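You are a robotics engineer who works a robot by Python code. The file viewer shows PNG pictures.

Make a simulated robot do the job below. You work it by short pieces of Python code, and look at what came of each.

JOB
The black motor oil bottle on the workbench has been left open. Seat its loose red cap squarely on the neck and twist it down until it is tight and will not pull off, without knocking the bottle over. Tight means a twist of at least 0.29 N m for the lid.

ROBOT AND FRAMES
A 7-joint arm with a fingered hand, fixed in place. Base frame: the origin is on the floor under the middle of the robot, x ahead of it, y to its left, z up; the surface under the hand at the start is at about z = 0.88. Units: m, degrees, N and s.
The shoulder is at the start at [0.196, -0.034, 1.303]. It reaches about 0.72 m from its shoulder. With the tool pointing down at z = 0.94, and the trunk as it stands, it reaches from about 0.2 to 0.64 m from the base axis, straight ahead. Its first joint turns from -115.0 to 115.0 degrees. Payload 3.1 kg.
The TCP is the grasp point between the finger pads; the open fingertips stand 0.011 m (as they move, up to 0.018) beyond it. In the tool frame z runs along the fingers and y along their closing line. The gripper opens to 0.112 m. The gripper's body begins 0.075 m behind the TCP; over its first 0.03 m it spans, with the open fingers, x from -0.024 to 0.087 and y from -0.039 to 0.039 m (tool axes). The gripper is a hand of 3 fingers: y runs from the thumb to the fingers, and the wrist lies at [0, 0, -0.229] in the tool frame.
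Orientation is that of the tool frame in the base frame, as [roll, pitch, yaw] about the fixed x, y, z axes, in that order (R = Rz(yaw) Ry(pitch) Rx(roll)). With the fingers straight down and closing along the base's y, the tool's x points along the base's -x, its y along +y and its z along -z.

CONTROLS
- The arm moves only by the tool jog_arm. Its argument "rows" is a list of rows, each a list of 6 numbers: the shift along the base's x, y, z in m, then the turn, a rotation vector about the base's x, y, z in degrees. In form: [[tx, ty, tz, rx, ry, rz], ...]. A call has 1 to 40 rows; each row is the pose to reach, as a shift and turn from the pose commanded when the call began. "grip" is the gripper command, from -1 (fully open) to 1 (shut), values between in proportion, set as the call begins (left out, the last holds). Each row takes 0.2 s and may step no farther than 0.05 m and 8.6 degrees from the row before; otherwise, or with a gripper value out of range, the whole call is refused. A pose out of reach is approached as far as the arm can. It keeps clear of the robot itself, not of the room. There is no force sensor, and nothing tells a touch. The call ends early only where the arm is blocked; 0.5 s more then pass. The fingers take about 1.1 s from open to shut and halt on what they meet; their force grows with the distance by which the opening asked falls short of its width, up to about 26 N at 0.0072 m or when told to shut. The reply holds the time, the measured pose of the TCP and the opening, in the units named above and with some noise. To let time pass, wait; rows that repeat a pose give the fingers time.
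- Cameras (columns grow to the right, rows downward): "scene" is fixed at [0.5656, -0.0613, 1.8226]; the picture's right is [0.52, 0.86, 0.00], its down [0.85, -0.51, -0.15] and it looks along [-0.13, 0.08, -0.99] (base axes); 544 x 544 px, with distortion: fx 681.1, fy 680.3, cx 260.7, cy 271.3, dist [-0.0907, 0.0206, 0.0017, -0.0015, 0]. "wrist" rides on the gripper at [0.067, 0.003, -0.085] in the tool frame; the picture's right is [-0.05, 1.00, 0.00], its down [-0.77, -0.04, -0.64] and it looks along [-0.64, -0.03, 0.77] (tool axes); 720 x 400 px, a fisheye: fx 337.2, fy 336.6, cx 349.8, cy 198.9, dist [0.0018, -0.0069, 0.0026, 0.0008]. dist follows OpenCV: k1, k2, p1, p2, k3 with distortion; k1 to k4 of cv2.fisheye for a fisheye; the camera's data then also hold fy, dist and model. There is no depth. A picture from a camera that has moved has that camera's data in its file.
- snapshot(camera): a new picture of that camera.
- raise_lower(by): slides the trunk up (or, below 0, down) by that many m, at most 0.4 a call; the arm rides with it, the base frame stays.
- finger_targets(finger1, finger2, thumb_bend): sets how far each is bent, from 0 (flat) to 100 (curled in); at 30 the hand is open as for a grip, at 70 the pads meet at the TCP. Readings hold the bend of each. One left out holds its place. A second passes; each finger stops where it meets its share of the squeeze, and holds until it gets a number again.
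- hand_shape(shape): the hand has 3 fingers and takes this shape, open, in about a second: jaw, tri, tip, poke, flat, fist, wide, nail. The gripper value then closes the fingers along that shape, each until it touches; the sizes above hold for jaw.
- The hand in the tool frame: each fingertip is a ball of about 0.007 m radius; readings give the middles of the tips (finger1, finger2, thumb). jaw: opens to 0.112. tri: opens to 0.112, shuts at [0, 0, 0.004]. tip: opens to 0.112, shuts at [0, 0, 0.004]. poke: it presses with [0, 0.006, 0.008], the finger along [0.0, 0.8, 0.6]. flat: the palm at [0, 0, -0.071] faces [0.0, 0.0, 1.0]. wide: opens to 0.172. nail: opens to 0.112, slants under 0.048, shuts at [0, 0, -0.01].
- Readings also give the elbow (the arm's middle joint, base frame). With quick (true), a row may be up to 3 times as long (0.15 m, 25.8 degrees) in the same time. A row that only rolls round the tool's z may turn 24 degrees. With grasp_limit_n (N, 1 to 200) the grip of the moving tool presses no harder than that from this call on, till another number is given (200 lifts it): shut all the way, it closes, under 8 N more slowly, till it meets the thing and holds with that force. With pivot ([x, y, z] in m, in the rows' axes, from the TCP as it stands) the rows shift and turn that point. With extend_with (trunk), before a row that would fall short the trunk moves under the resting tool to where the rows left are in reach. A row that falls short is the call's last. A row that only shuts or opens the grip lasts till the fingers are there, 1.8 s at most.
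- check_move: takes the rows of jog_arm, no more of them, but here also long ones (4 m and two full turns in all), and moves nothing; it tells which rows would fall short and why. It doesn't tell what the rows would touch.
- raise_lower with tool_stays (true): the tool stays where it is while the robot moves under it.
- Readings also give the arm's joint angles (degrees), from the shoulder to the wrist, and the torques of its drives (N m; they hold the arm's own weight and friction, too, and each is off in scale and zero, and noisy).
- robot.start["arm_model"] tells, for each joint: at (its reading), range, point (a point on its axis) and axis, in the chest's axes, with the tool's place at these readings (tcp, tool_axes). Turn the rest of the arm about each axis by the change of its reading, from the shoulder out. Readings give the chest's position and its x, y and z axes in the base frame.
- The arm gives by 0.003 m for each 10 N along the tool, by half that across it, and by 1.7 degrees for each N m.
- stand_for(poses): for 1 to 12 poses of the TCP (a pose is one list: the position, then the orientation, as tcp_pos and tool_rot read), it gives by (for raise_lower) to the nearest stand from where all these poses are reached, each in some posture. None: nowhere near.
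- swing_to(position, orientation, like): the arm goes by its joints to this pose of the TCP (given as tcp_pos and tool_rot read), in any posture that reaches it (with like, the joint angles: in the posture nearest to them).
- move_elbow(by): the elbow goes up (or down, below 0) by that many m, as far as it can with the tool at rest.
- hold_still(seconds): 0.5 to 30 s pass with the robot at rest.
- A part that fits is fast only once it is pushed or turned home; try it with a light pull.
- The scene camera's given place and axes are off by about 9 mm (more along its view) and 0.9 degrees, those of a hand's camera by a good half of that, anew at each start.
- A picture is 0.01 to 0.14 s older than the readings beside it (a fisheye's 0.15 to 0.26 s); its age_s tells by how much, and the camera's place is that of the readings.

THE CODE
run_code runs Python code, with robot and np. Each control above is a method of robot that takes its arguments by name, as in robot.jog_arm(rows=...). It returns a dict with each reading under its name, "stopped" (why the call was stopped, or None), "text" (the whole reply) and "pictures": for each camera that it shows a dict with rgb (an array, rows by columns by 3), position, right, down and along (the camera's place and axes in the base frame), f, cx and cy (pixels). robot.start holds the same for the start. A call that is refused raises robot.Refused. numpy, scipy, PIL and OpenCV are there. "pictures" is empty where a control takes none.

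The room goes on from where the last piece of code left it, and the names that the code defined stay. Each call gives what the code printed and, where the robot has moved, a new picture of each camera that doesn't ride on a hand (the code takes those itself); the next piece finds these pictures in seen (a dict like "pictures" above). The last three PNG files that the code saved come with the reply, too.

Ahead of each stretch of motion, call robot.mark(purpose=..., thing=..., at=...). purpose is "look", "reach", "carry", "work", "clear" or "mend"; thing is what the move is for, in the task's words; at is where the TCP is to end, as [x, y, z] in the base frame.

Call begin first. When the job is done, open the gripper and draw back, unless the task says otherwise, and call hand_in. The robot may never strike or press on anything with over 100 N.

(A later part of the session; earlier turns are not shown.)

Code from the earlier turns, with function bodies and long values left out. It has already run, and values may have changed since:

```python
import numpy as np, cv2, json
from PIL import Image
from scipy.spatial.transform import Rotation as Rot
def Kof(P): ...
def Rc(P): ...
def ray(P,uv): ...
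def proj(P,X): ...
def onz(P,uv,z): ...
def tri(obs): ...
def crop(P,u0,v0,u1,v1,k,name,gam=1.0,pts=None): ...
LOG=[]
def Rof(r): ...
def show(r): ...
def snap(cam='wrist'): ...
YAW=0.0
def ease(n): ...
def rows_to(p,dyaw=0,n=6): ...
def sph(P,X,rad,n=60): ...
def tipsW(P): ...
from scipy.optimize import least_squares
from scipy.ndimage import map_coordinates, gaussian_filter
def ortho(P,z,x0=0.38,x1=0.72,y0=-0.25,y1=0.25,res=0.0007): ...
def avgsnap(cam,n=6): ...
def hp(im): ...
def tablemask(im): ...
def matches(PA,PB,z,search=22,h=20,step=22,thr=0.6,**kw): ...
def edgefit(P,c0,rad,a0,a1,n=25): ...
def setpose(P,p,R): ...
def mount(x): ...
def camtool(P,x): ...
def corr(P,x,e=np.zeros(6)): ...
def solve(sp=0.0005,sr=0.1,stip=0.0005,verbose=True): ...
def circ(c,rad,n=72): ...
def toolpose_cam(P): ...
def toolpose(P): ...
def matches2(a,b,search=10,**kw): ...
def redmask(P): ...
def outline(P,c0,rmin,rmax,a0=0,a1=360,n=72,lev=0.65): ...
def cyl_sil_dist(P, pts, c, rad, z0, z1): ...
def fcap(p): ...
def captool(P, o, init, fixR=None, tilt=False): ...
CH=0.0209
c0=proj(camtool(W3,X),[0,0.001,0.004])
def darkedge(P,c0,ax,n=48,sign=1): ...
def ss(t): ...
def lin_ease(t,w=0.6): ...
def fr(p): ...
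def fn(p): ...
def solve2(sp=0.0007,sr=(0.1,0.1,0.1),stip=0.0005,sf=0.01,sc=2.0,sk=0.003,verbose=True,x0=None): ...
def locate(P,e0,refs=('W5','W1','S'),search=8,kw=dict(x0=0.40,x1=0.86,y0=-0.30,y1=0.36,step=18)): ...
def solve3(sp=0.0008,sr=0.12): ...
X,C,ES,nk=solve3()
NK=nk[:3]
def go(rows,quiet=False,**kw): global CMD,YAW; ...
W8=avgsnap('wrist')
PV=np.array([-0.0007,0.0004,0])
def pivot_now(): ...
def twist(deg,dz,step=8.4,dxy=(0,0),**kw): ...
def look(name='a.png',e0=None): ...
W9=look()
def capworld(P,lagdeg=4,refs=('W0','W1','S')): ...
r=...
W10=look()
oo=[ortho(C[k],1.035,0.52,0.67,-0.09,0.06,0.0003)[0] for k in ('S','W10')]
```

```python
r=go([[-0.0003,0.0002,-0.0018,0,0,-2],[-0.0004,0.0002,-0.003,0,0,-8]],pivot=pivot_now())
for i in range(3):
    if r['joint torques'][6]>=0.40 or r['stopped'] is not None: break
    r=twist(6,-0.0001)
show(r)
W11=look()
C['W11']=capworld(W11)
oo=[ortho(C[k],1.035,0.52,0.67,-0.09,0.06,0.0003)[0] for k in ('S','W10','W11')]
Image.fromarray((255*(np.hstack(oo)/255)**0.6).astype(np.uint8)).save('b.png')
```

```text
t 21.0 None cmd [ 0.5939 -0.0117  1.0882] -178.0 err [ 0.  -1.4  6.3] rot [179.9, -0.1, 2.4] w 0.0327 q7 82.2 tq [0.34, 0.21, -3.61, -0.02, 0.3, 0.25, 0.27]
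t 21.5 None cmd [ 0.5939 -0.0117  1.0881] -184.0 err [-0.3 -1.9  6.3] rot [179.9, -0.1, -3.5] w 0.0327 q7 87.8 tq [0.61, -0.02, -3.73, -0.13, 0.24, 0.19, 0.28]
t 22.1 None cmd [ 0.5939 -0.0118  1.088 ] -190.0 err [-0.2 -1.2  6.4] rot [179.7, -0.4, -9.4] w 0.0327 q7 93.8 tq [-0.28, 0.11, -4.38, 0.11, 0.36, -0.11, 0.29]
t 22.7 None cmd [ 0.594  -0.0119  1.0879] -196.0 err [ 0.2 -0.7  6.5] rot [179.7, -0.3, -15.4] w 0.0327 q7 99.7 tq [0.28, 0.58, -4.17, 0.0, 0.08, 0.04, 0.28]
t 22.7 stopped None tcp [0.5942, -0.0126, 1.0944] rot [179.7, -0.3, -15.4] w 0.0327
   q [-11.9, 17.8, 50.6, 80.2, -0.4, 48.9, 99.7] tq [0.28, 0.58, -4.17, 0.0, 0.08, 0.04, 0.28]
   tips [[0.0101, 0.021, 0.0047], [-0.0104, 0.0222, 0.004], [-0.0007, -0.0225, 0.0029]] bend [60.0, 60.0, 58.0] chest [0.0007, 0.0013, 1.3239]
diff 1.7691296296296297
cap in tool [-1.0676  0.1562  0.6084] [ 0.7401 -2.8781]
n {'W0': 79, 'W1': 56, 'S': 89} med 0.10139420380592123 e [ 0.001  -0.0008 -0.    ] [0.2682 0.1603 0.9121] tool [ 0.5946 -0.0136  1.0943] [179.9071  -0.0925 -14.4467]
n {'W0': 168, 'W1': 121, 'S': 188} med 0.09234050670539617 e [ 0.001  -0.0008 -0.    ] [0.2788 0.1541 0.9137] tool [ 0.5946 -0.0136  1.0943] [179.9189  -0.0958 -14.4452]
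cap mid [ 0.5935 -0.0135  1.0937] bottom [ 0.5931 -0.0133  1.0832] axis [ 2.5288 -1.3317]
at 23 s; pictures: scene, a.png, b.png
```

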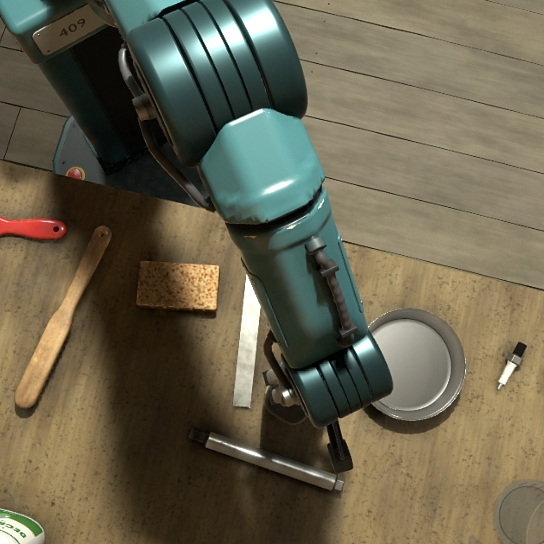

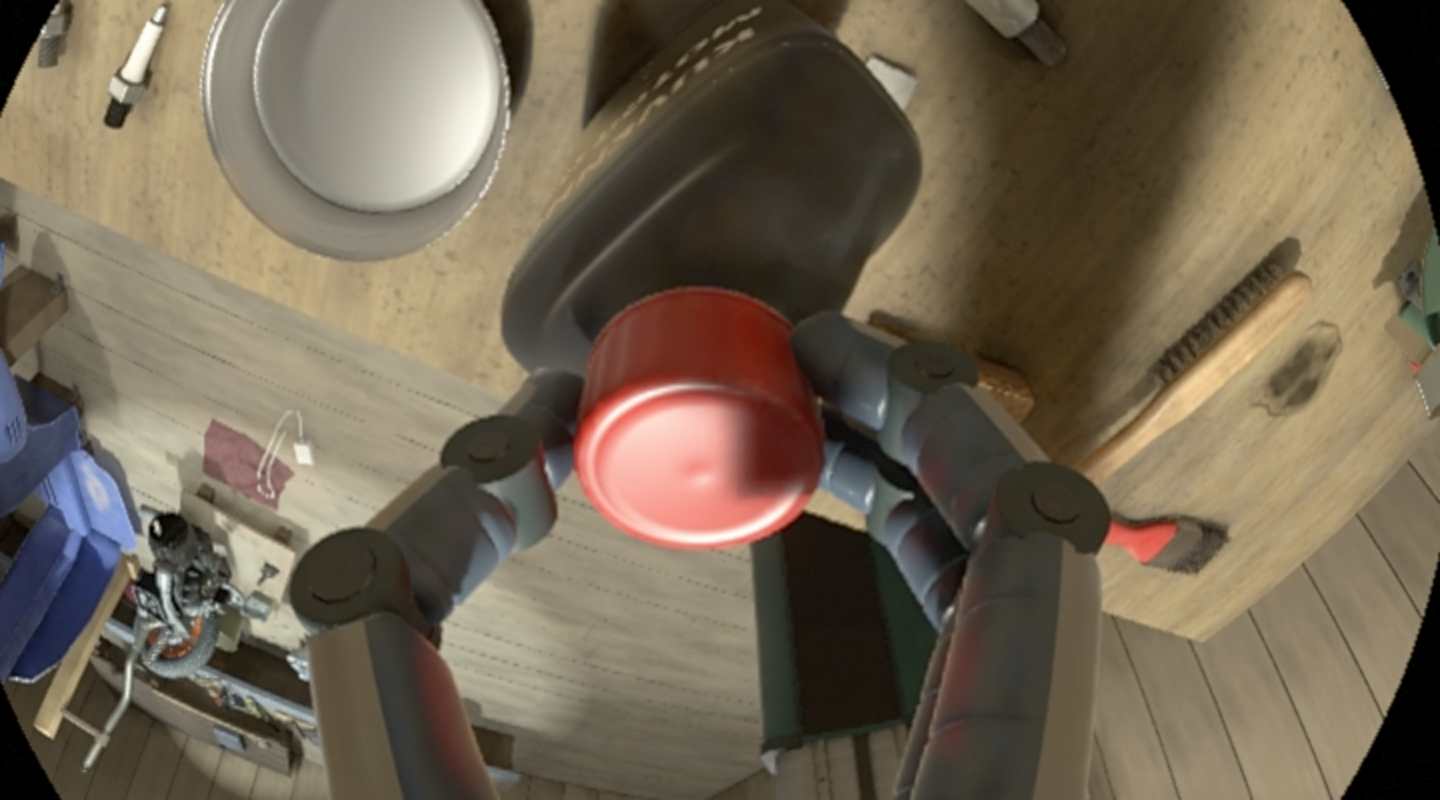

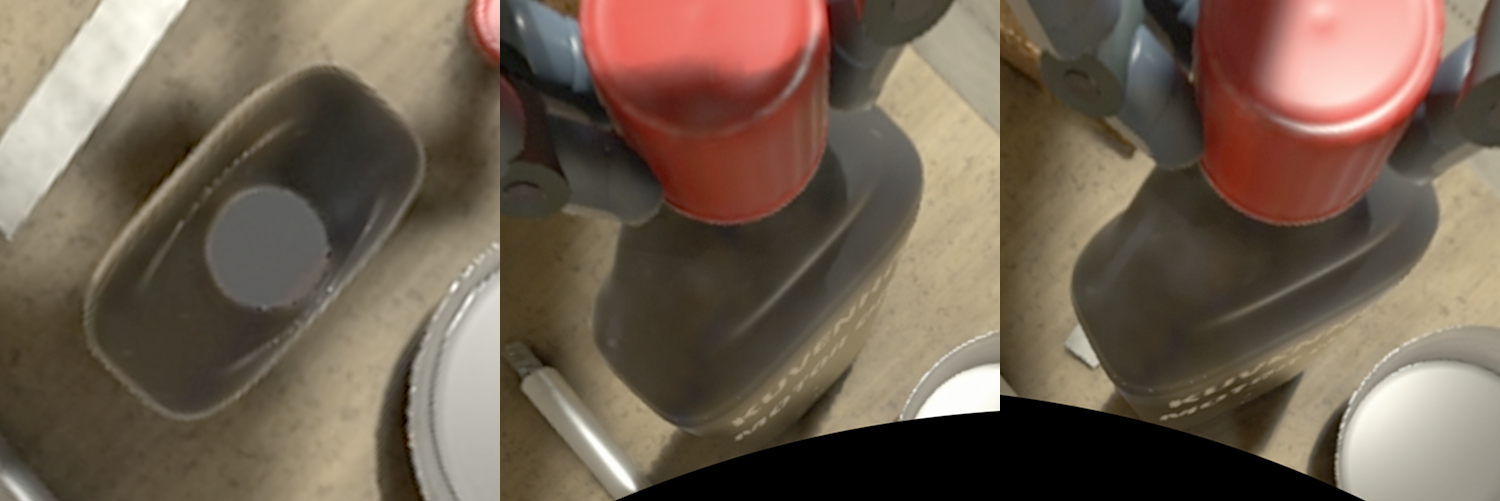

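```python
r=go([[0,0,-0.0018,0,0,0],[0,0,-0.0034,0,0,0],[0,0,-0.0044,0,0,0],[0,0,-0.0045,0,0,-5]],pivot=pivot_now())
show(r)
W12=look()
C['W12']=capworld(W12)
oo=[ortho(C[k],1.035,0.52,0.67,-0.09,0.06,0.0003)[0] for k in ('S','W11','W12')]
Image.fromarray((255*(np.hstack(oo)/255)**0.6).astype(np.uint8)).save('b.png')
```

```text
t 23.9 None cmd [ 0.594  -0.012   1.0834] -201.0 err [-0.3 -0.4 10.1] rot [180.0, -0.5, -20.3] w 0.0325 q7 104.0 tq [0.52, 0.85, -0.38, 2.17, 0.2, 0.26, 0.28]
t 23.9 stopped None tcp [0.5937, -0.0124, 1.0935] rot [180.0, -0.5, -20.3] w 0.0325
   q [-12.2, 18.5, 51.0, 79.8, -0.1, 48.8, 104.0] tq [0.52, 0.85, -0.38, 2.17, 0.2, 0.26, 0.28]
   tips [[0.0101, 0.021, 0.0047], [-0.0104, 0.0222, 0.004], [-0.0007, -0.0225, 0.0029]] bend [60.0, 60.0, 58.0] chest [-0.0006, 0.0015, 1.3232]
diff 1.820994212962963
cap in tool [-0.9912  0.1922 -0.1547] [ 0.832 -3.12 ]
n {'W0': 72, 'W1': 47, 'S': 79} med 0.09618334462571655 e [ 0.0007 -0.0018 -0.0001] [ 0.0835 -0.0023  0.6686] tool [ 0.5944 -0.0141  1.0934] [-179.9359   -0.4383  -19.5872]
n {'W0': 145, 'W1': 104, 'S': 165} med 0.09790657987657214 e [ 0.0006 -0.0018 -0.0001] [ 0.0898 -0.0225  0.6705] tool [ 0.5943 -0.0141  1.0934] [-179.9231   -0.4552  -19.5854]
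cap mid [ 0.5933 -0.014   1.0936] bottom [ 0.5929 -0.0137  1.0831] axis [ 2.2052 -1.7488]
at 24 s; pictures: scene, a.png, b.png
```

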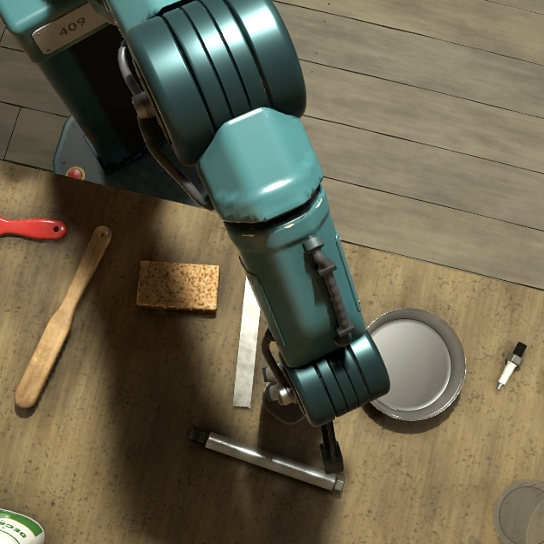

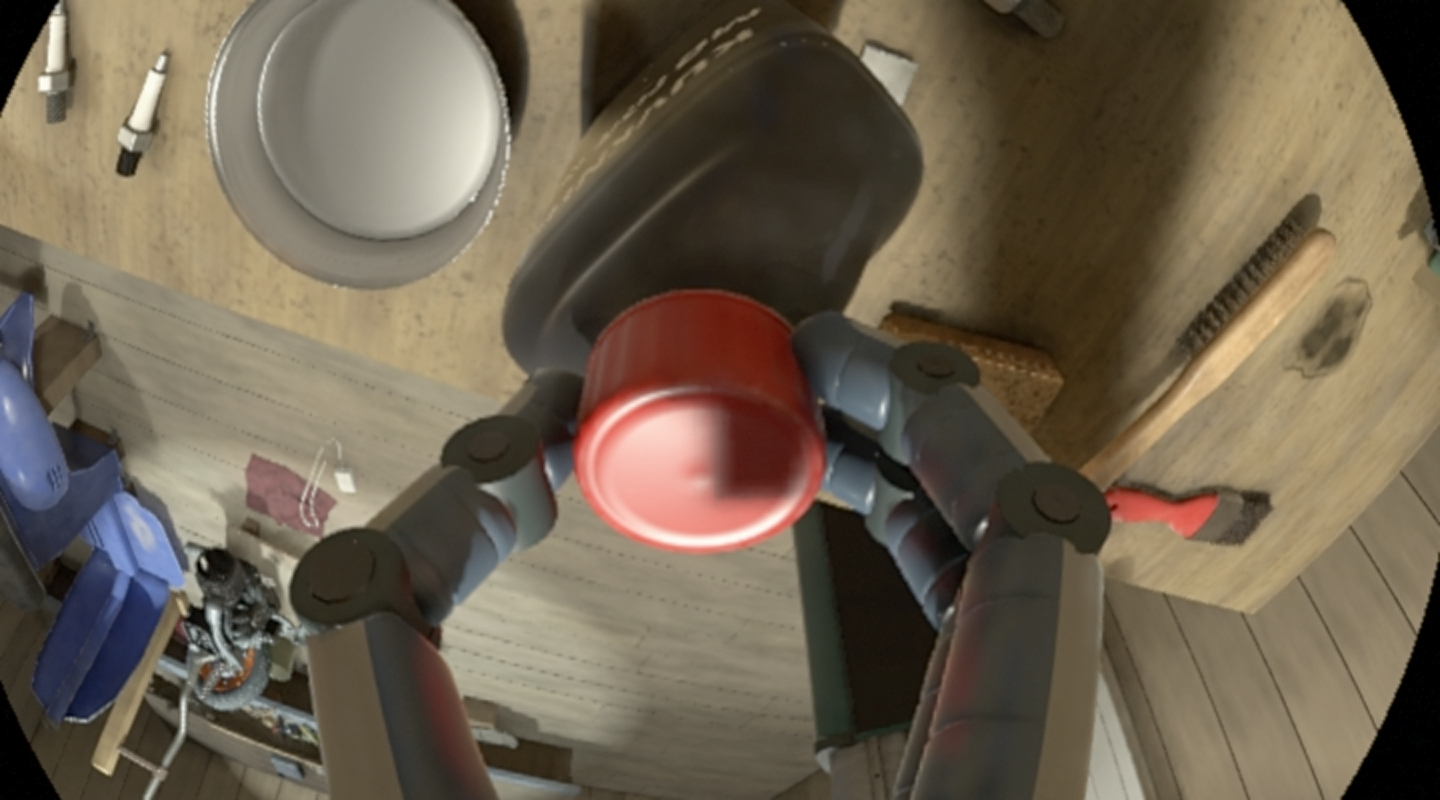

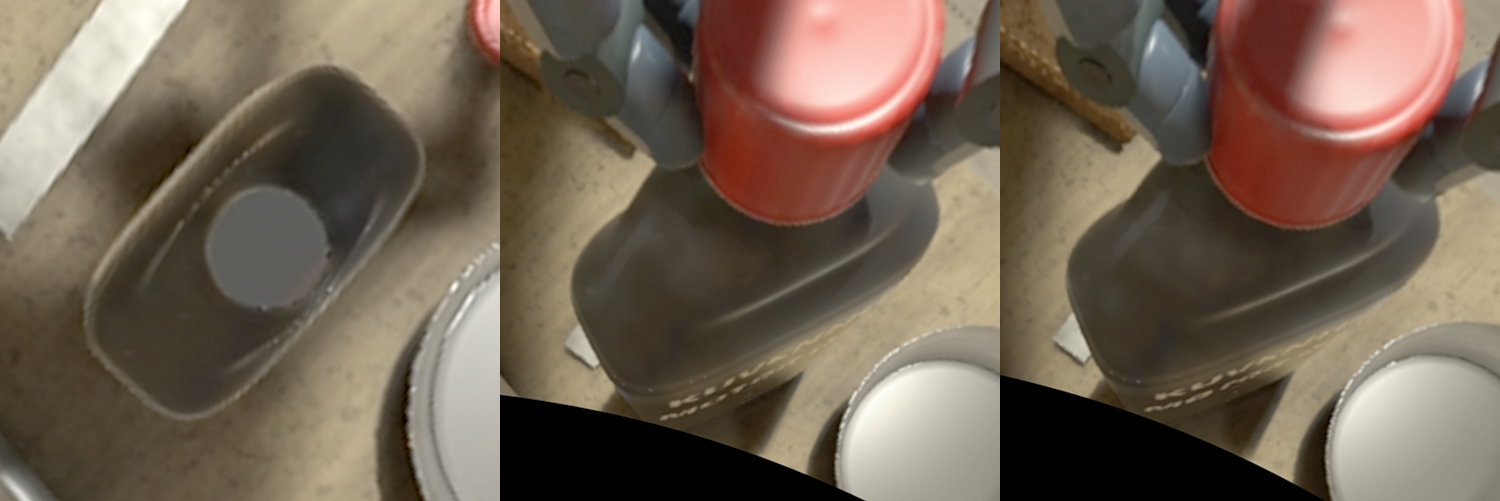

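```python
S2=avgsnap('scene'); CS2=dict(C['S']);CS2['rgb']=S2['rgb']
crop(W10,220,0,490,200,5,'a.png',0.55)
crop(W12,220,0,490,200,5,'b.png',0.55)
crop(S2,240,340,360,450,8,'c.png',0.55)
```

```text
diff 0.8458180147058824
at 24 s; pictures: a.png, b.png, c.png
```

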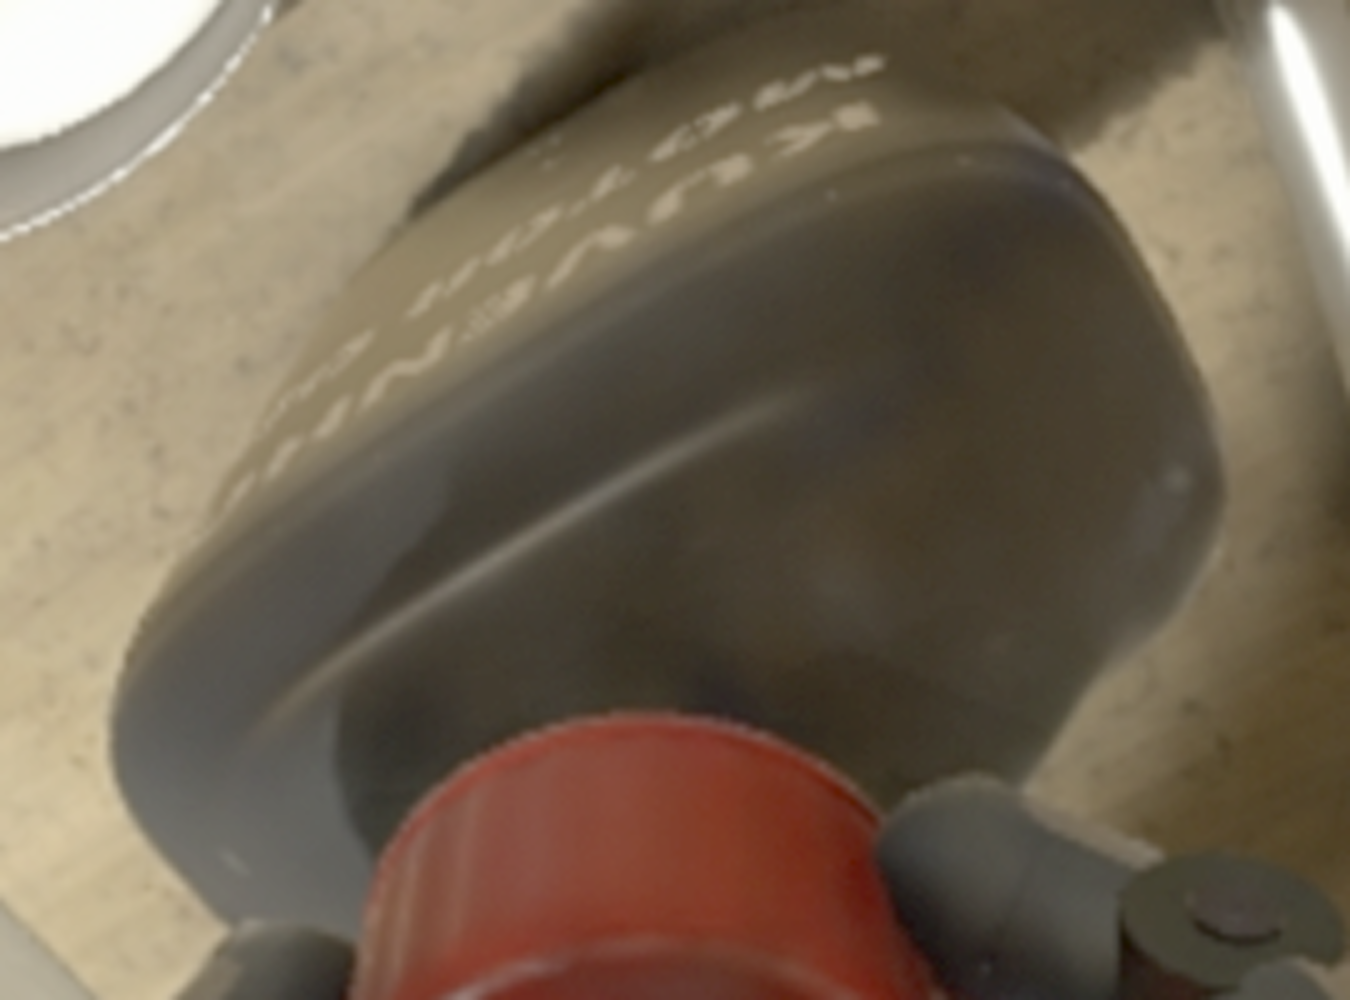

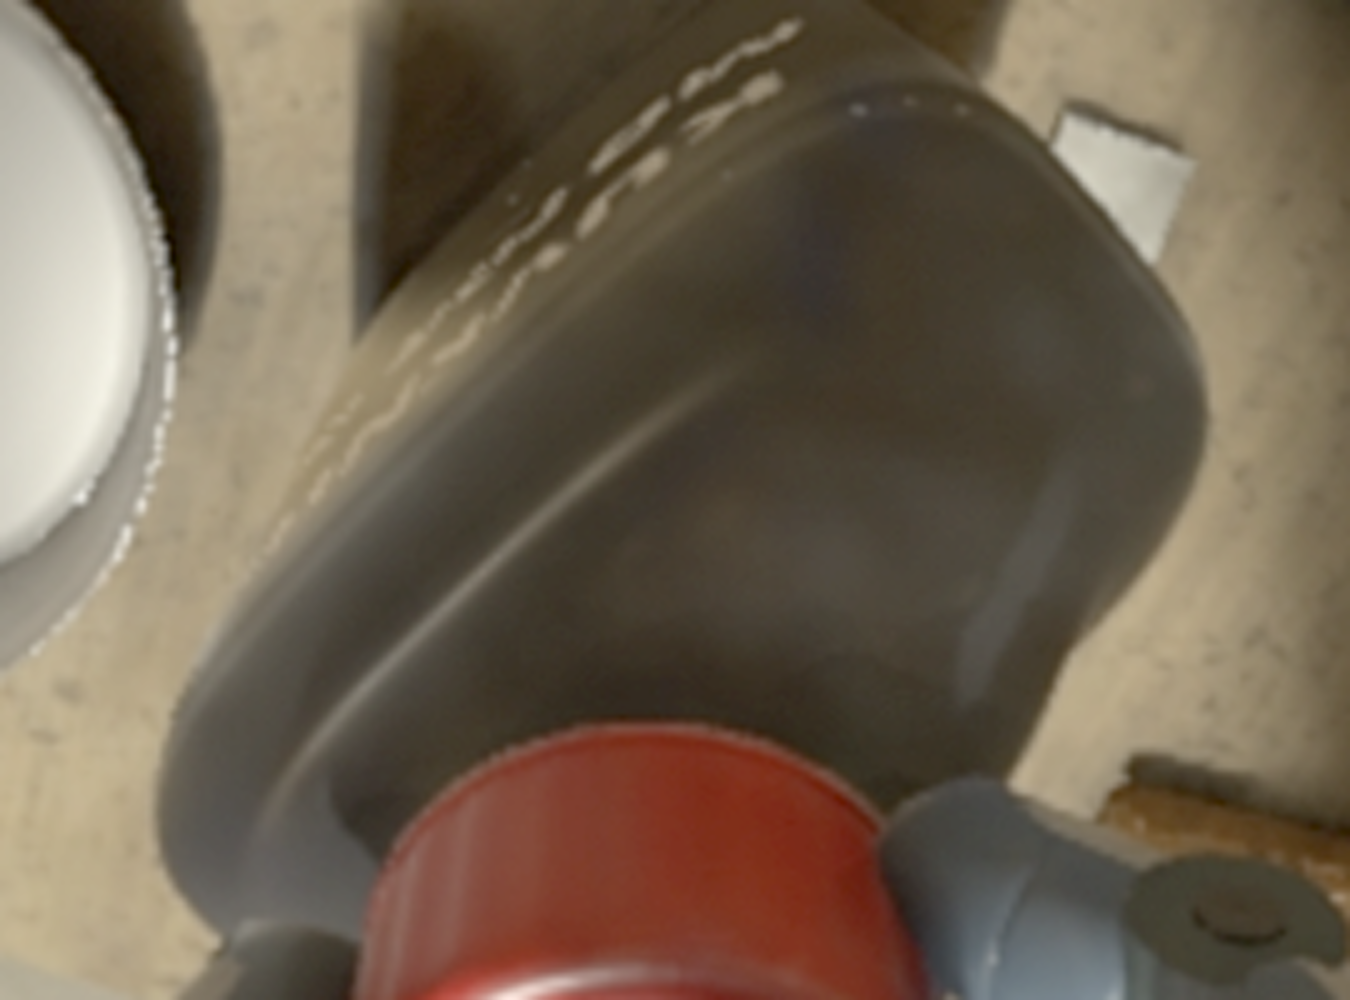

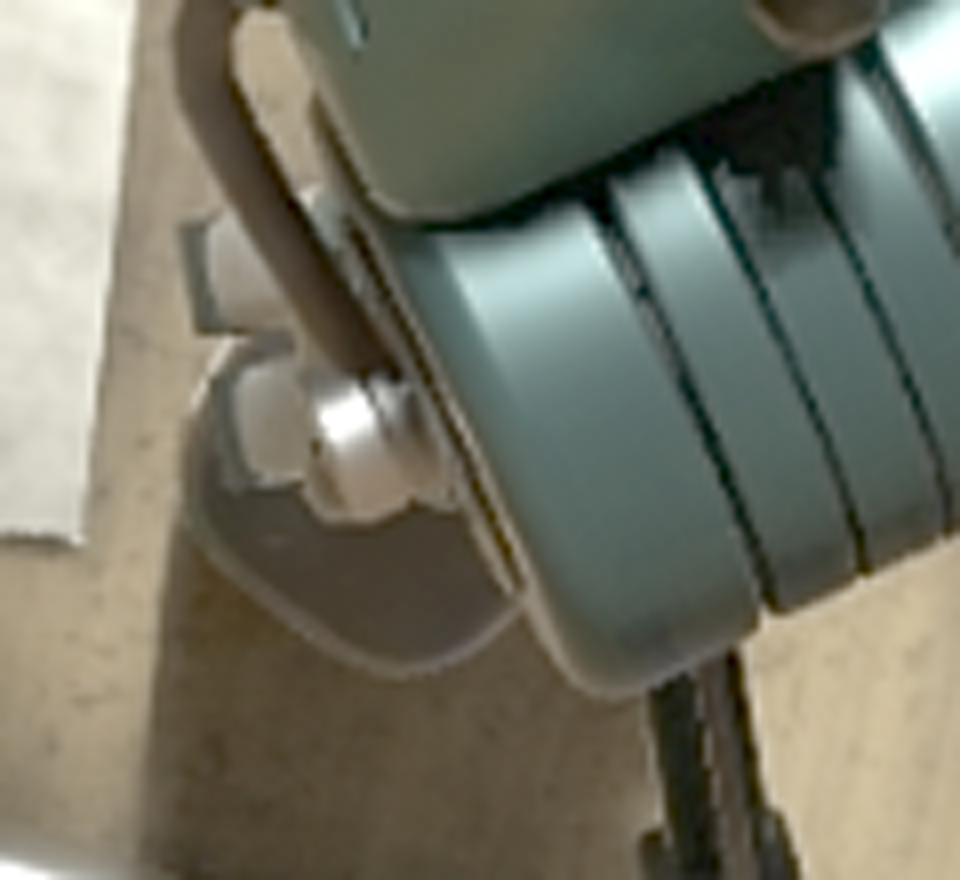

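```python
def cp_(pts,org,k): return (np.array(pts,float)+.5)/k-.5+org
SIL={'W6':cp_([(370,3),(450,20),(600,108),(700,170),(760,212),(800,285),(860,380),(910,460),(926,525),(905,590),(865,640),(290,48),(200,122),(150,195),(110,290),(98,350),(125,430),(200,505),(270,590),(325,645)],[220,0],4),
'W0':cp_([(400,226),(450,252),(495,292),(340,258),(510,420),(518,550),(500,630),(440,715),(400,805),(170,470),(130,640),(110,760),(130,805),(190,842)],[260,60],5),
'S':cp_([(260,354),(330,365),(410,390),(446,450),(440,560),(420,680),(400,810),(360,920),(290,970),(200,958),(120,925),(84,830),(100,680),(130,520),(175,410),(215,368)],[260,265],6),
'W9':cp_([(600,100),(615,50),(660,5),(760,3),(825,35),(842,100),(830,200),(818,290),(580,290),(587,200)],[0,0],2),
'W1':cp_([(590,228),(625,243),(652,270),(555,250),(645,350),(633,440),(620,500),(575,560),(500,330)],[0,0],2)}
SIL10=cp_([(640,72),(560,118),(480,172),(410,222),(345,285),(280,400),(215,520),(150,610),(112,730),(135,820),(215,915),(1080,170),(1150,270),(1205,400),(1226,490),(1200,575),(1110,665),(1040,770)],[220,0],5)
SIL12=cp_([(600,90),(520,165),(450,232),(380,303),(335,385),(290,490),(240,595),(180,700),(157,800),(170,880),(215,935),(900,40),(980,85),(1060,155),(1150,265),(1200,360),(1208,430),(1170,540),(1080,640),(1020,765)],[220,0],5)
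from scipy.interpolate import PchipInterpolator
ZK=np.array([0,0.008,0.07,0.14,0.155,0.168,0.182,0.196,0.2097]); ZS=np.linspace(0,0.2097,211)
a0=np.array([0.050,0.055,0.056,0.056,0.054,0.044,0.027,0.018,0.0167]);b0=np.array([0.024,0.028,0.028,0.028,0.028,0.026,0.022,0.0175,0.0167])
def sdist(P,uv,sh,pose):
    # pose: neck-top xy, yaw, tilt about x,y
    R=Rot.from_rotvec([pose[3],pose[4],0])*Rot.from_euler('z',pose[2]); top=np.array([pose[0],pose[1],NK[2]])
    c=R.inv().apply(P['position']-top)+[0,0,0.2097]; d=R.inv().apply(ray(P,uv))
    a=PchipInterpolator(ZK,sh[:9])(ZS);b=PchipInterpolator(ZK,sh[9:18])(ZS);n=np.interp(ZS,[0,0.155,0.196],[sh[18],sh[18],2])
    t=(ZS[None,:]-c[2])/d[:,2:3];q=c[None,None,:2]+t[...,None]*d[:,None,:2]
    rho=(np.abs(q[...,0]/a)**n+np.abs(q[...,1]/b)**n)**(1/n); rr=np.linalg.norm(q,axis=2)
    return (rr*(1-1/rho)).min(1)
def fm(p):
    pose=[NK[0],NK[1],p[19],0,0]
    return np.concatenate([sdist(C[k],uv,p[:19],pose)/0.0005 for k,uv in SIL.items()]+[(p[:18]-np.r_[a0,b0])/0.004,[(p[18]-4)/1]])
s=least_squares(fm,np.r_[a0,b0,4,np.radians(-38)],x_scale=np.r_[[0.001]*18,0.1,0.01],loss='soft_l1');SH=s.x[:19];Y0=s.x[19]
print(SH,np.degrees(Y0),np.median(np.abs(s.fun)))
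def bpose(P,uv,y0,free=True):
    def f(p): return np.r_[sdist(P,uv,SH,p)/0.0005,(p[:2]-NK[:2])/0.002,p[3:]/np.radians(5 if free else 0.01)]
    s=least_squares(f,[NK[0],NK[1],Y0+np.radians(y0),0,0],x_scale=[0.001,0.001,0.01,0.01,0.01],loss='soft_l1'); p=s.x
    sd=np.sqrt(np.diag(np.linalg.inv(s.jac.T@s.jac)))
    print('top',p[:2],'turn',np.degrees(p[2]-Y0).round(1),'tilt rx,ry',np.degrees(p[3:]),'+-',np.degrees(sd[2:]),'cost',round(s.cost,1)); return p
for k,uv,y in (('W6',SIL['W6'],0),('W10',SIL10,0),('W12',SIL12,-23)):
    print(k); bpose(C[k],uv,y); bpose(C[k],uv,y,False)
```

```text
[0.0498 0.0581 0.0571 0.0589 0.0539 0.0395 0.0297 0.0177 0.0168 0.0215 0.0266 0.0296 0.0274 0.0274 0.0227 0.0232 0.0171 0.0168 4.2752] -42.214881648324976 0.6813928509383155
W6
top [ 0.5925 -0.0115] turn -0.3 tilt rx,ry [-0.4488 -0.0801] +- [0.4214 0.3152 0.4343] cost 14.9
top [ 0.5925 -0.0125] turn -0.4 tilt rx,ry [-0.001   0.0005] +- [0.3733 0.0101 0.01  ] cost 16.9
W10
top [ 0.5919 -0.0135] turn -0.8 tilt rx,ry [ 0.3814 -1.4302] +- [0.5906 0.8233 0.7944] cost 18.3
top [ 0.5947 -0.0126] turn -1.6 tilt rx,ry [ 0.0015 -0.0015] +- [0.4672 0.0102 0.0102] cost 34.1
W12
top [ 0.5923 -0.0138] turn -24.8 tilt rx,ry [ 0.1487 -0.9288] +- [0.4775 0.6926 0.3487] cost 17.6
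top [ 0.5939 -0.0136] turn -25.3 tilt rx,ry [ 0.0006 -0.0013] +- [0.3808 0.01   0.0101] cost 25.8
at 24 s; pictures: none, as the robot has not moved
```

```python
def relturn(Pa,Pb):
    # rotation of the bottle relative to the hand between two wrist pictures (deg, + = hand advanced clockwise on the bottle)
    Ca,Cb_=camtool(Pa,X),camtool(Pb,X)
    pts=[]; 
    def edges(P,uv):
        out=[];g=P['rgb'].astype(float).mean(2)
        for i,p in enumerate(uv):
            q=uv[min(i+1,len(uv)-1)]-uv[max(i-1,0)]; nrm=np.array([-q[1],q[0]])/np.linalg.norm(q)
            s=np.arange(-14,14,0.1); xy=p+s[:,None]*nrm; v=map_coordinates(g,[xy[:,1],xy[:,0]],order=1)
            out.append(xy[np.abs(np.gradient(gaussian_filter(v,8))).argmax()])
        return np.array(out)
    uv=np.vstack([edges(Pb,SIL12[4:10]),edges(Pb,SIL12[14:20])]); return uv
def bottle_in_hand(P):
    uv=relturn(P,P); Cw=setpose(P,C['W12']['position'],Rot.from_matrix(Rc(C['W12'])))
    def f(p): return np.r_[sdist(Cw,uv,SH,[p[0],p[1],p[2],0,0])/0.0005,(p[:2]-NK[:2])/0.002]
    s=least_squares(f,[NK[0],NK[1],Y0-np.radians(25)],x_scale=[0.001,0.001,0.01],loss='soft_l1'); return np.degrees(s.x[2]-Y0),s.x[:2],uv
print(bottle_in_hand(W11)[:2],bottle_in_hand(W12)[:2])
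r=twist(4,0,step=0.8,dxy=(0.0003,0)); show(r)
W13=look(); print(bottle_in_hand(W13)[:2])
```

```text
(np.float64(-24.451777948167315), array([ 0.5934, -0.0134])) (np.float64(-24.69432494064873), array([ 0.5933, -0.0137]))
t 25.3 None cmd [ 0.5943 -0.012   1.0834] -205.0 err [-1.3 -1.6 11.1] rot [179.8, -0.5, -24.6] w 0.0325 q7 108.3 tq [-0.06, -0.39, -0.35, 1.8, 0.27, 0.41, 0.27]
t 25.3 stopped None tcp [0.593, -0.0136, 1.0945] rot [179.8, -0.5, -24.6] w 0.0325
   q [-12.6, 19.0, 51.4, 79.1, -0.3, 49.2, 108.3] tq [-0.06, -0.39, -0.35, 1.8, 0.27, 0.41, 0.27]
   tips [[0.0103, 0.0225, 0.0035], [-0.0104, 0.0222, 0.004], [-0.0007, -0.0225, 0.0029]] bend [60.0, 59.0, 58.0] chest [-0.0007, 0.0011, 1.3232]
diff 1.3135335648148148
cap in tool [-0.9174  0.2137 -0.4121] [ 0.6868 -3.1782]
(np.float64(-24.61289070362089), array([ 0.5932, -0.0141]))
at 25 s; pictures: scene, a.png
```

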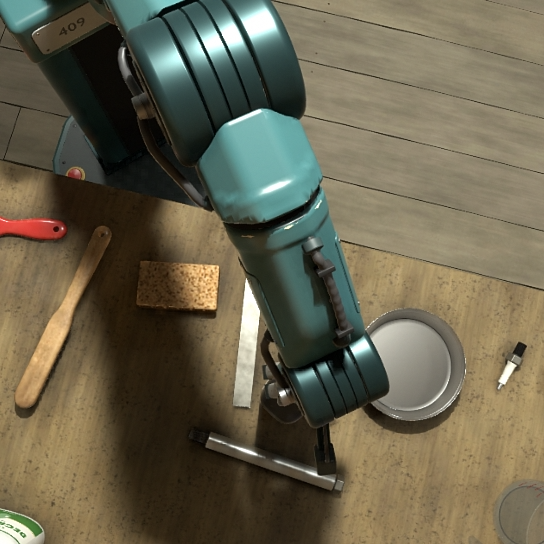

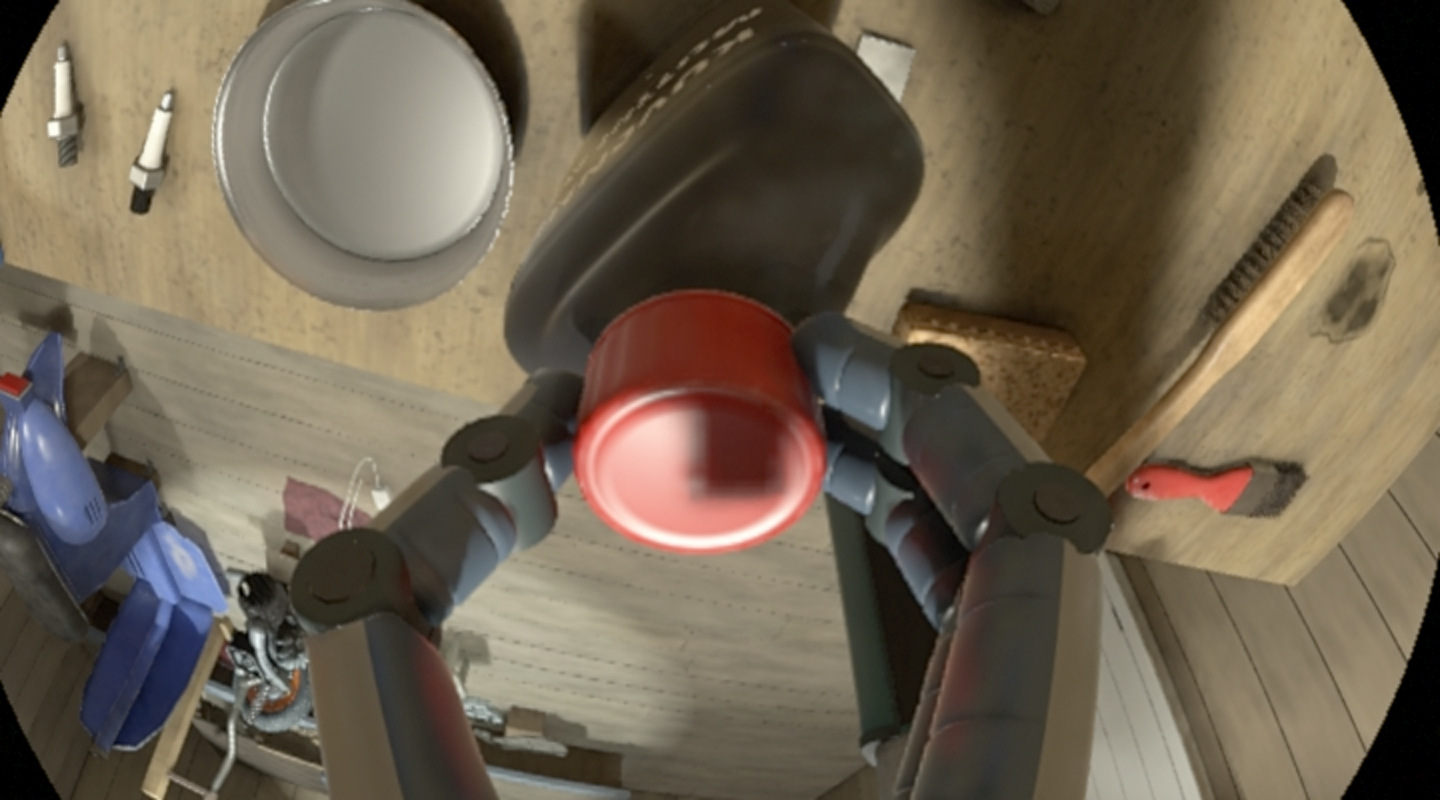

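```python
r=robot.hold_still(seconds=0.6);LOG.append({k:v for k,v in r.items() if k!='pictures'});show(r)
W14=look(); print(bottle_in_hand(W14)[:2])
C['W13']=capworld(W13,0); C['W14']=capworld(W14,0)
```

```text
t 25.9 stopped None tcp [0.5931, -0.0134, 1.0944] rot [179.8, -0.4, -24.5] w 0.0331
   q [-12.6, 18.9, 51.4, 79.1, -0.4, 49.2, 108.4] tq [-0.16, -0.36, -0.57, 1.99, 0.39, 0.33, 0.27]
   tips [[0.0103, 0.0225, 0.0035], [-0.0104, 0.0222, 0.004], [0.0004, -0.0225, 0.0038]] bend [60.0, 59.0, 58.0] chest [-0.0006, 0.001, 1.3232]
diff 4.914362268518518
cap in tool [-0.8826  0.4807 -0.6764] [ 1.1665 -3.2411]
(np.float64(-24.139822746250104), array([ 0.593, -0.014]))
n {'W0': 71, 'W1': 41, 'S': 80} med 0.1179004861621008 e [ 0.0009 -0.0008 -0.0007] [ 0.4399 -0.24    0.6144] tool [ 0.5943 -0.0146  1.0932] [-179.6884   -0.5325  -23.9134]
n {'W0': 145, 'W1': 90, 'S': 162} med 0.1137158834527835 e [ 0.0008 -0.0009 -0.0007] [ 0.4489 -0.2535  0.6167] tool [ 0.5942 -0.0147  1.0932] [-179.6746   -0.5411  -23.9113]
cap mid [ 0.5933 -0.0145  1.0936] bottom [ 0.5929 -0.0142  1.0832] axis [ 2.    -1.993]
n {'W0': 74, 'W1': 39, 'S': 78} med 0.11430448838711804 e [ 0.001  -0.0009 -0.0009] [ 0.064  -0.0743  0.0017] tool [ 0.5945 -0.0146  1.0929] [179.8933  -0.4692 -24.4519]
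n {'W0': 145, 'W1': 83, 'S': 160} med 0.10669817568723096 e [ 0.0009 -0.001  -0.0009] [ 0.0792 -0.073   0.0053] tool [ 0.5944 -0.0147  1.0929] [179.9065  -0.4617 -24.4485]
cap mid [ 0.5934 -0.0148  1.0936] bottom [ 0.5931 -0.0144  1.0832] axis [ 2.0852 -2.1262]
at 26 s; pictures: scene, a.png
```

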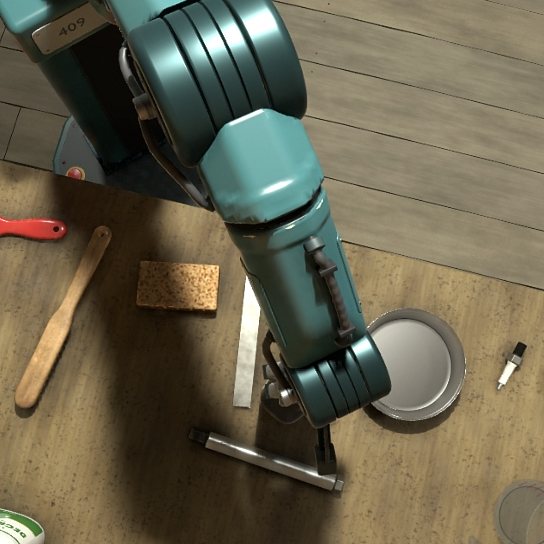

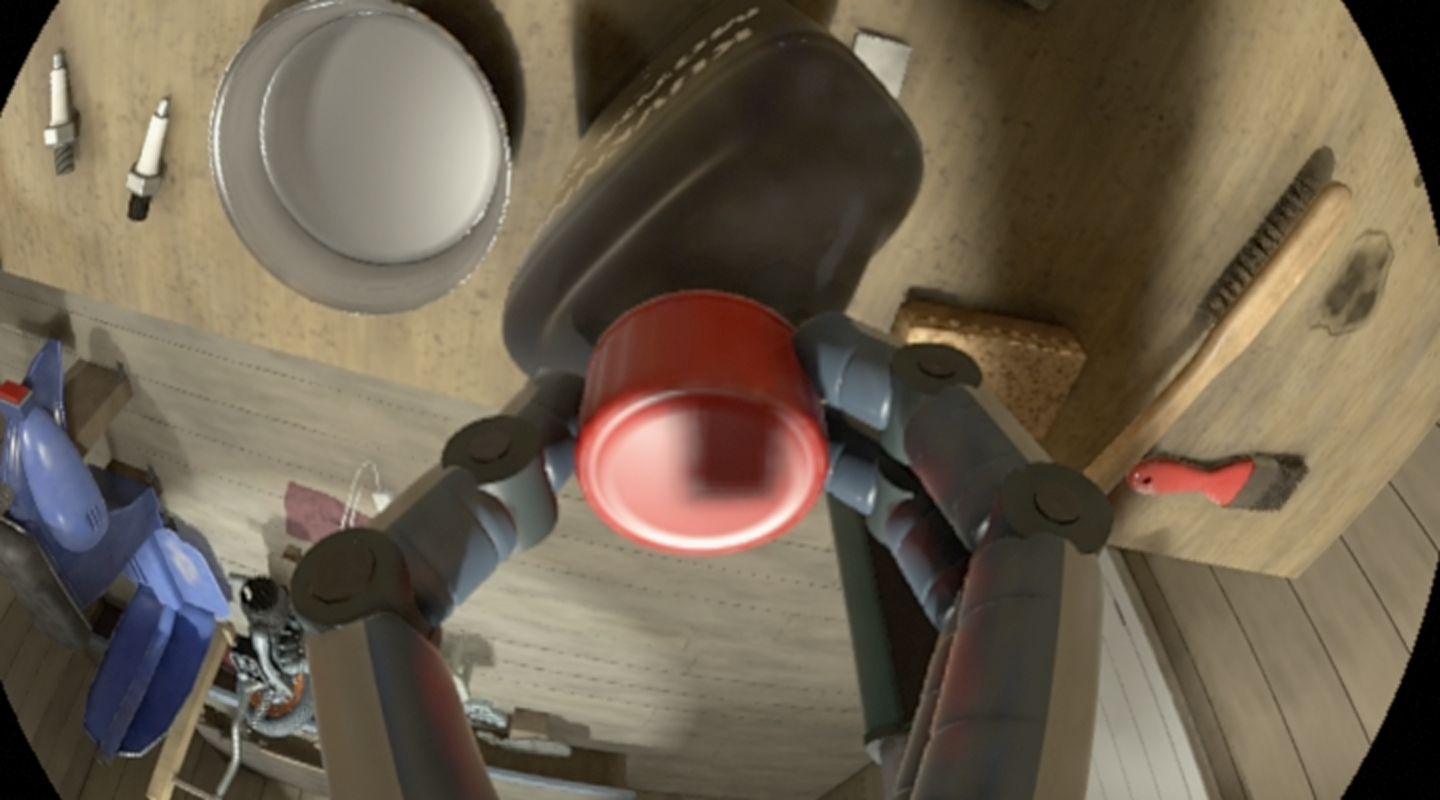

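```python
r=go([[0.0002,-0.0001,-0.0015,0,0,0],[0.0004,-0.0002,-0.003,0,0,0],[0.0005,-0.0002,-0.004,0,0,-1],[0.0005,-0.0002,-0.004,0,0,-2.5],[0.0005,-0.0002,-0.004,0,0,-4]],pivot=pivot_now()); show(r)
W15=look(); print(bottle_in_hand(W15)[:2])
C['W15']=capworld(W15,0)
```

```text
t 27.2 None cmd [ 0.5948 -0.0123  1.0794] -209.0 err [-0.3 -1.4 14.4] rot [179.9, -0.8, -28.2] w 0.0335 q7 112.0 tq [-0.65, 0.07, 1.52, 3.07, 0.56, 0.3, 0.4]
t 27.2 stopped None tcp [0.5945, -0.0137, 1.0938] rot [179.9, -0.8, -28.2] w 0.0335
   q [-13.1, 19.5, 51.6, 79.0, -0.4, 48.9, 112.0] tq [-0.65, 0.07, 1.52, 3.07, 0.56, 0.3, 0.4]
   tips [[0.0103, 0.0225, 0.0035], [-0.0098, 0.0234, 0.004], [0.0, -0.0218, 0.0015]] bend [60.0, 59.0, 58.0] chest [-0.0015, 0.0019, 1.3236]
diff 1.0720092592592592
cap in tool [-0.9421  0.7792 -1.2416] [ 1.0953 -3.4249]
(np.float64(-23.37738507153449), array([ 0.5934, -0.0143]))
n {'W0': 81, 'W1': 38, 'S': 78} med 0.12825593515408684 e [-0.0007 -0.001  -0.0006] [0.1419 0.029  0.3979] tool [ 0.5941 -0.0143  1.0923] [179.9994  -0.7084 -27.7581]
n {'W0': 147, 'W1': 79, 'S': 156} med 0.11408763498610419 e [-0.0006 -0.0011 -0.0006] [0.1652 0.0443 0.401 ] tool [ 0.5941 -0.0144  1.0923] [-179.9872   -0.684   -27.7551]
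cap mid [ 0.5929 -0.0147  1.0935] bottom [ 0.5925 -0.0143  1.0831] axis [ 1.9089 -2.2559]
at 27 s; pictures: scene, a.png
```

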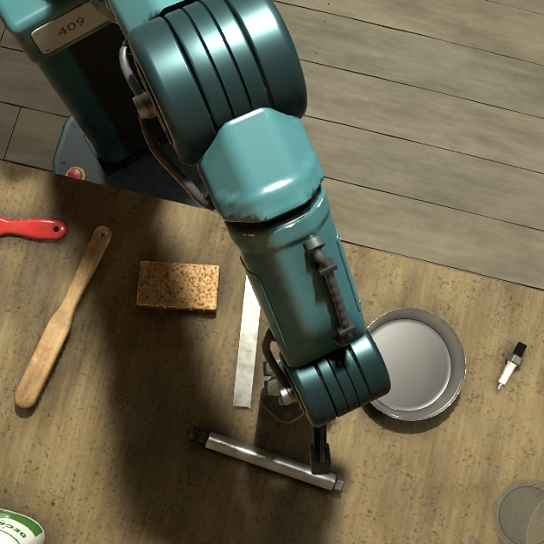

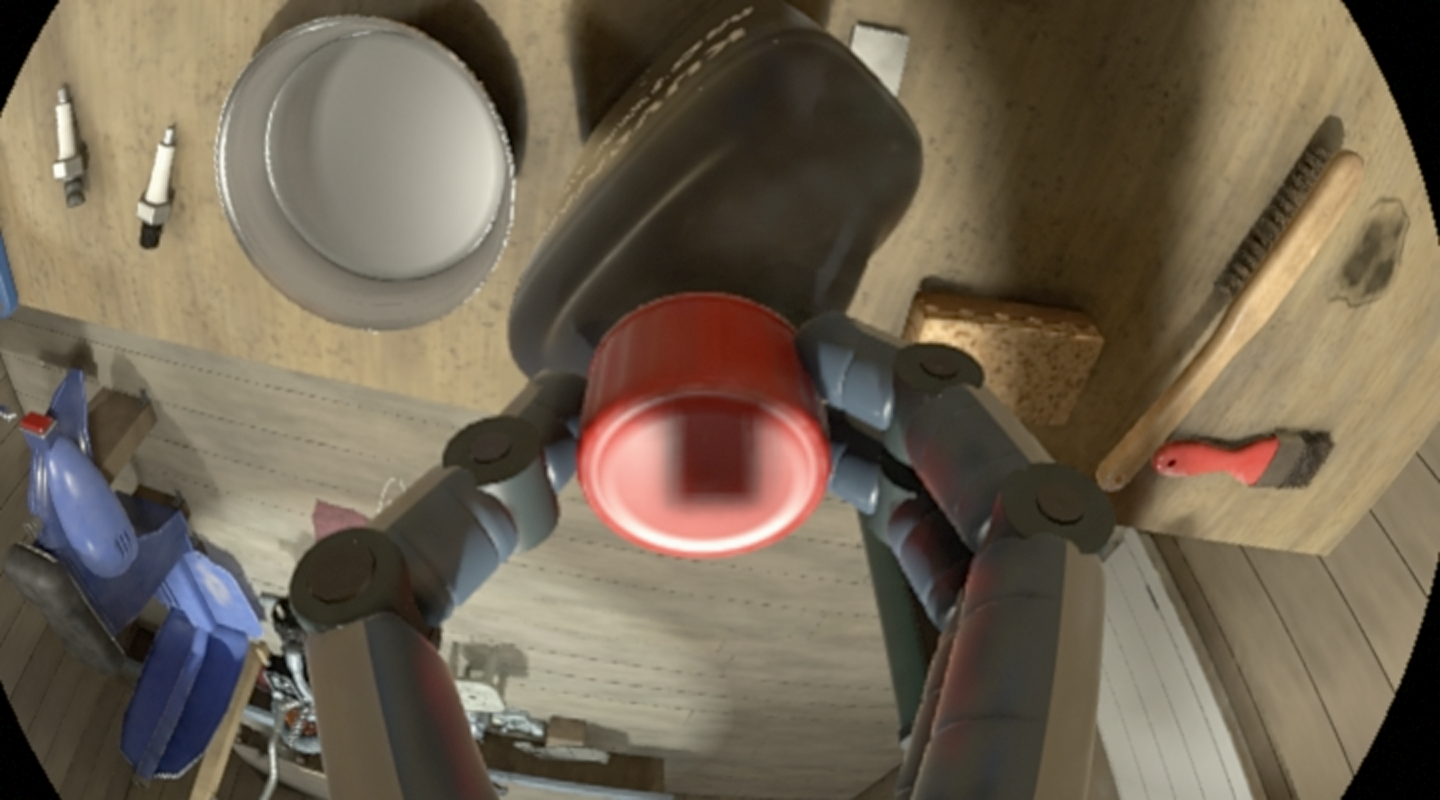

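```python
r=twist(4,-0.0003,step=1.4); show(r)
W16=look(); print(bottle_in_hand(W16)[:2])
C['W16']=capworld(W16,0)
uv=relturn(W16,W16); bpose(C['W16'],uv,-32,False)
```

```text
t 28.1 None cmd [ 0.5948 -0.0123  1.0791] -213.0 err [-0.5 -1.6 14.4] rot [179.9, -0.4, -32.3] w 0.0336 q7 115.9 tq [0.48, -0.41, 1.61, 2.48, 0.56, 0.14, 0.42]
t 28.1 stopped None tcp [0.5943, -0.0139, 1.0935] rot [179.9, -0.4, -32.3] w 0.0336
   q [-13.3, 20.0, 52.0, 78.4, -0.3, 49.4, 115.9] tq [0.48, -0.41, 1.61, 2.48, 0.56, 0.14, 0.42]
   tips [[0.0103, 0.0225, 0.0035], [-0.0098, 0.0234, 0.004], [0.0, -0.0218, 0.0015]] bend [60.0, 59.0, 58.0] chest [-0.002, 0.0021, 1.3236]
diff 2.614056712962963
cap in tool [-1.005   0.8662 -1.5694] [ 0.9111 -3.5824]
(np.float64(-22.00611382389113), array([ 0.5933, -0.0146]))
n {'W0': 82, 'W1': 41, 'S': 75} med 0.12853571188001234 e [-0.0003 -0.0006 -0.0008] [ 0.0966 -0.1477  1.6251] tool [ 0.5939 -0.0144  1.092 ] [-179.9349   -0.4719  -30.6747]
n {'W0': 151, 'W1': 75, 'S': 148} med 0.12855571670747357 e [-0.0003 -0.0008 -0.0009] [ 0.1181 -0.1304  1.6282] tool [ 0.5939 -0.0145  1.092 ] [-179.9256   -0.4459  -30.6716]
cap mid [ 0.5926 -0.0147  1.0935] bottom [ 0.5922 -0.0143  1.0831] axis [ 2.194  -2.4462]
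top [ 0.5931 -0.0147] turn -32.3 tilt rx,ry [-0.0004  0.0007] +- [0.411 0.01  0.01 ] cost 60.7
at 28 s; pictures: scene, a.png
```

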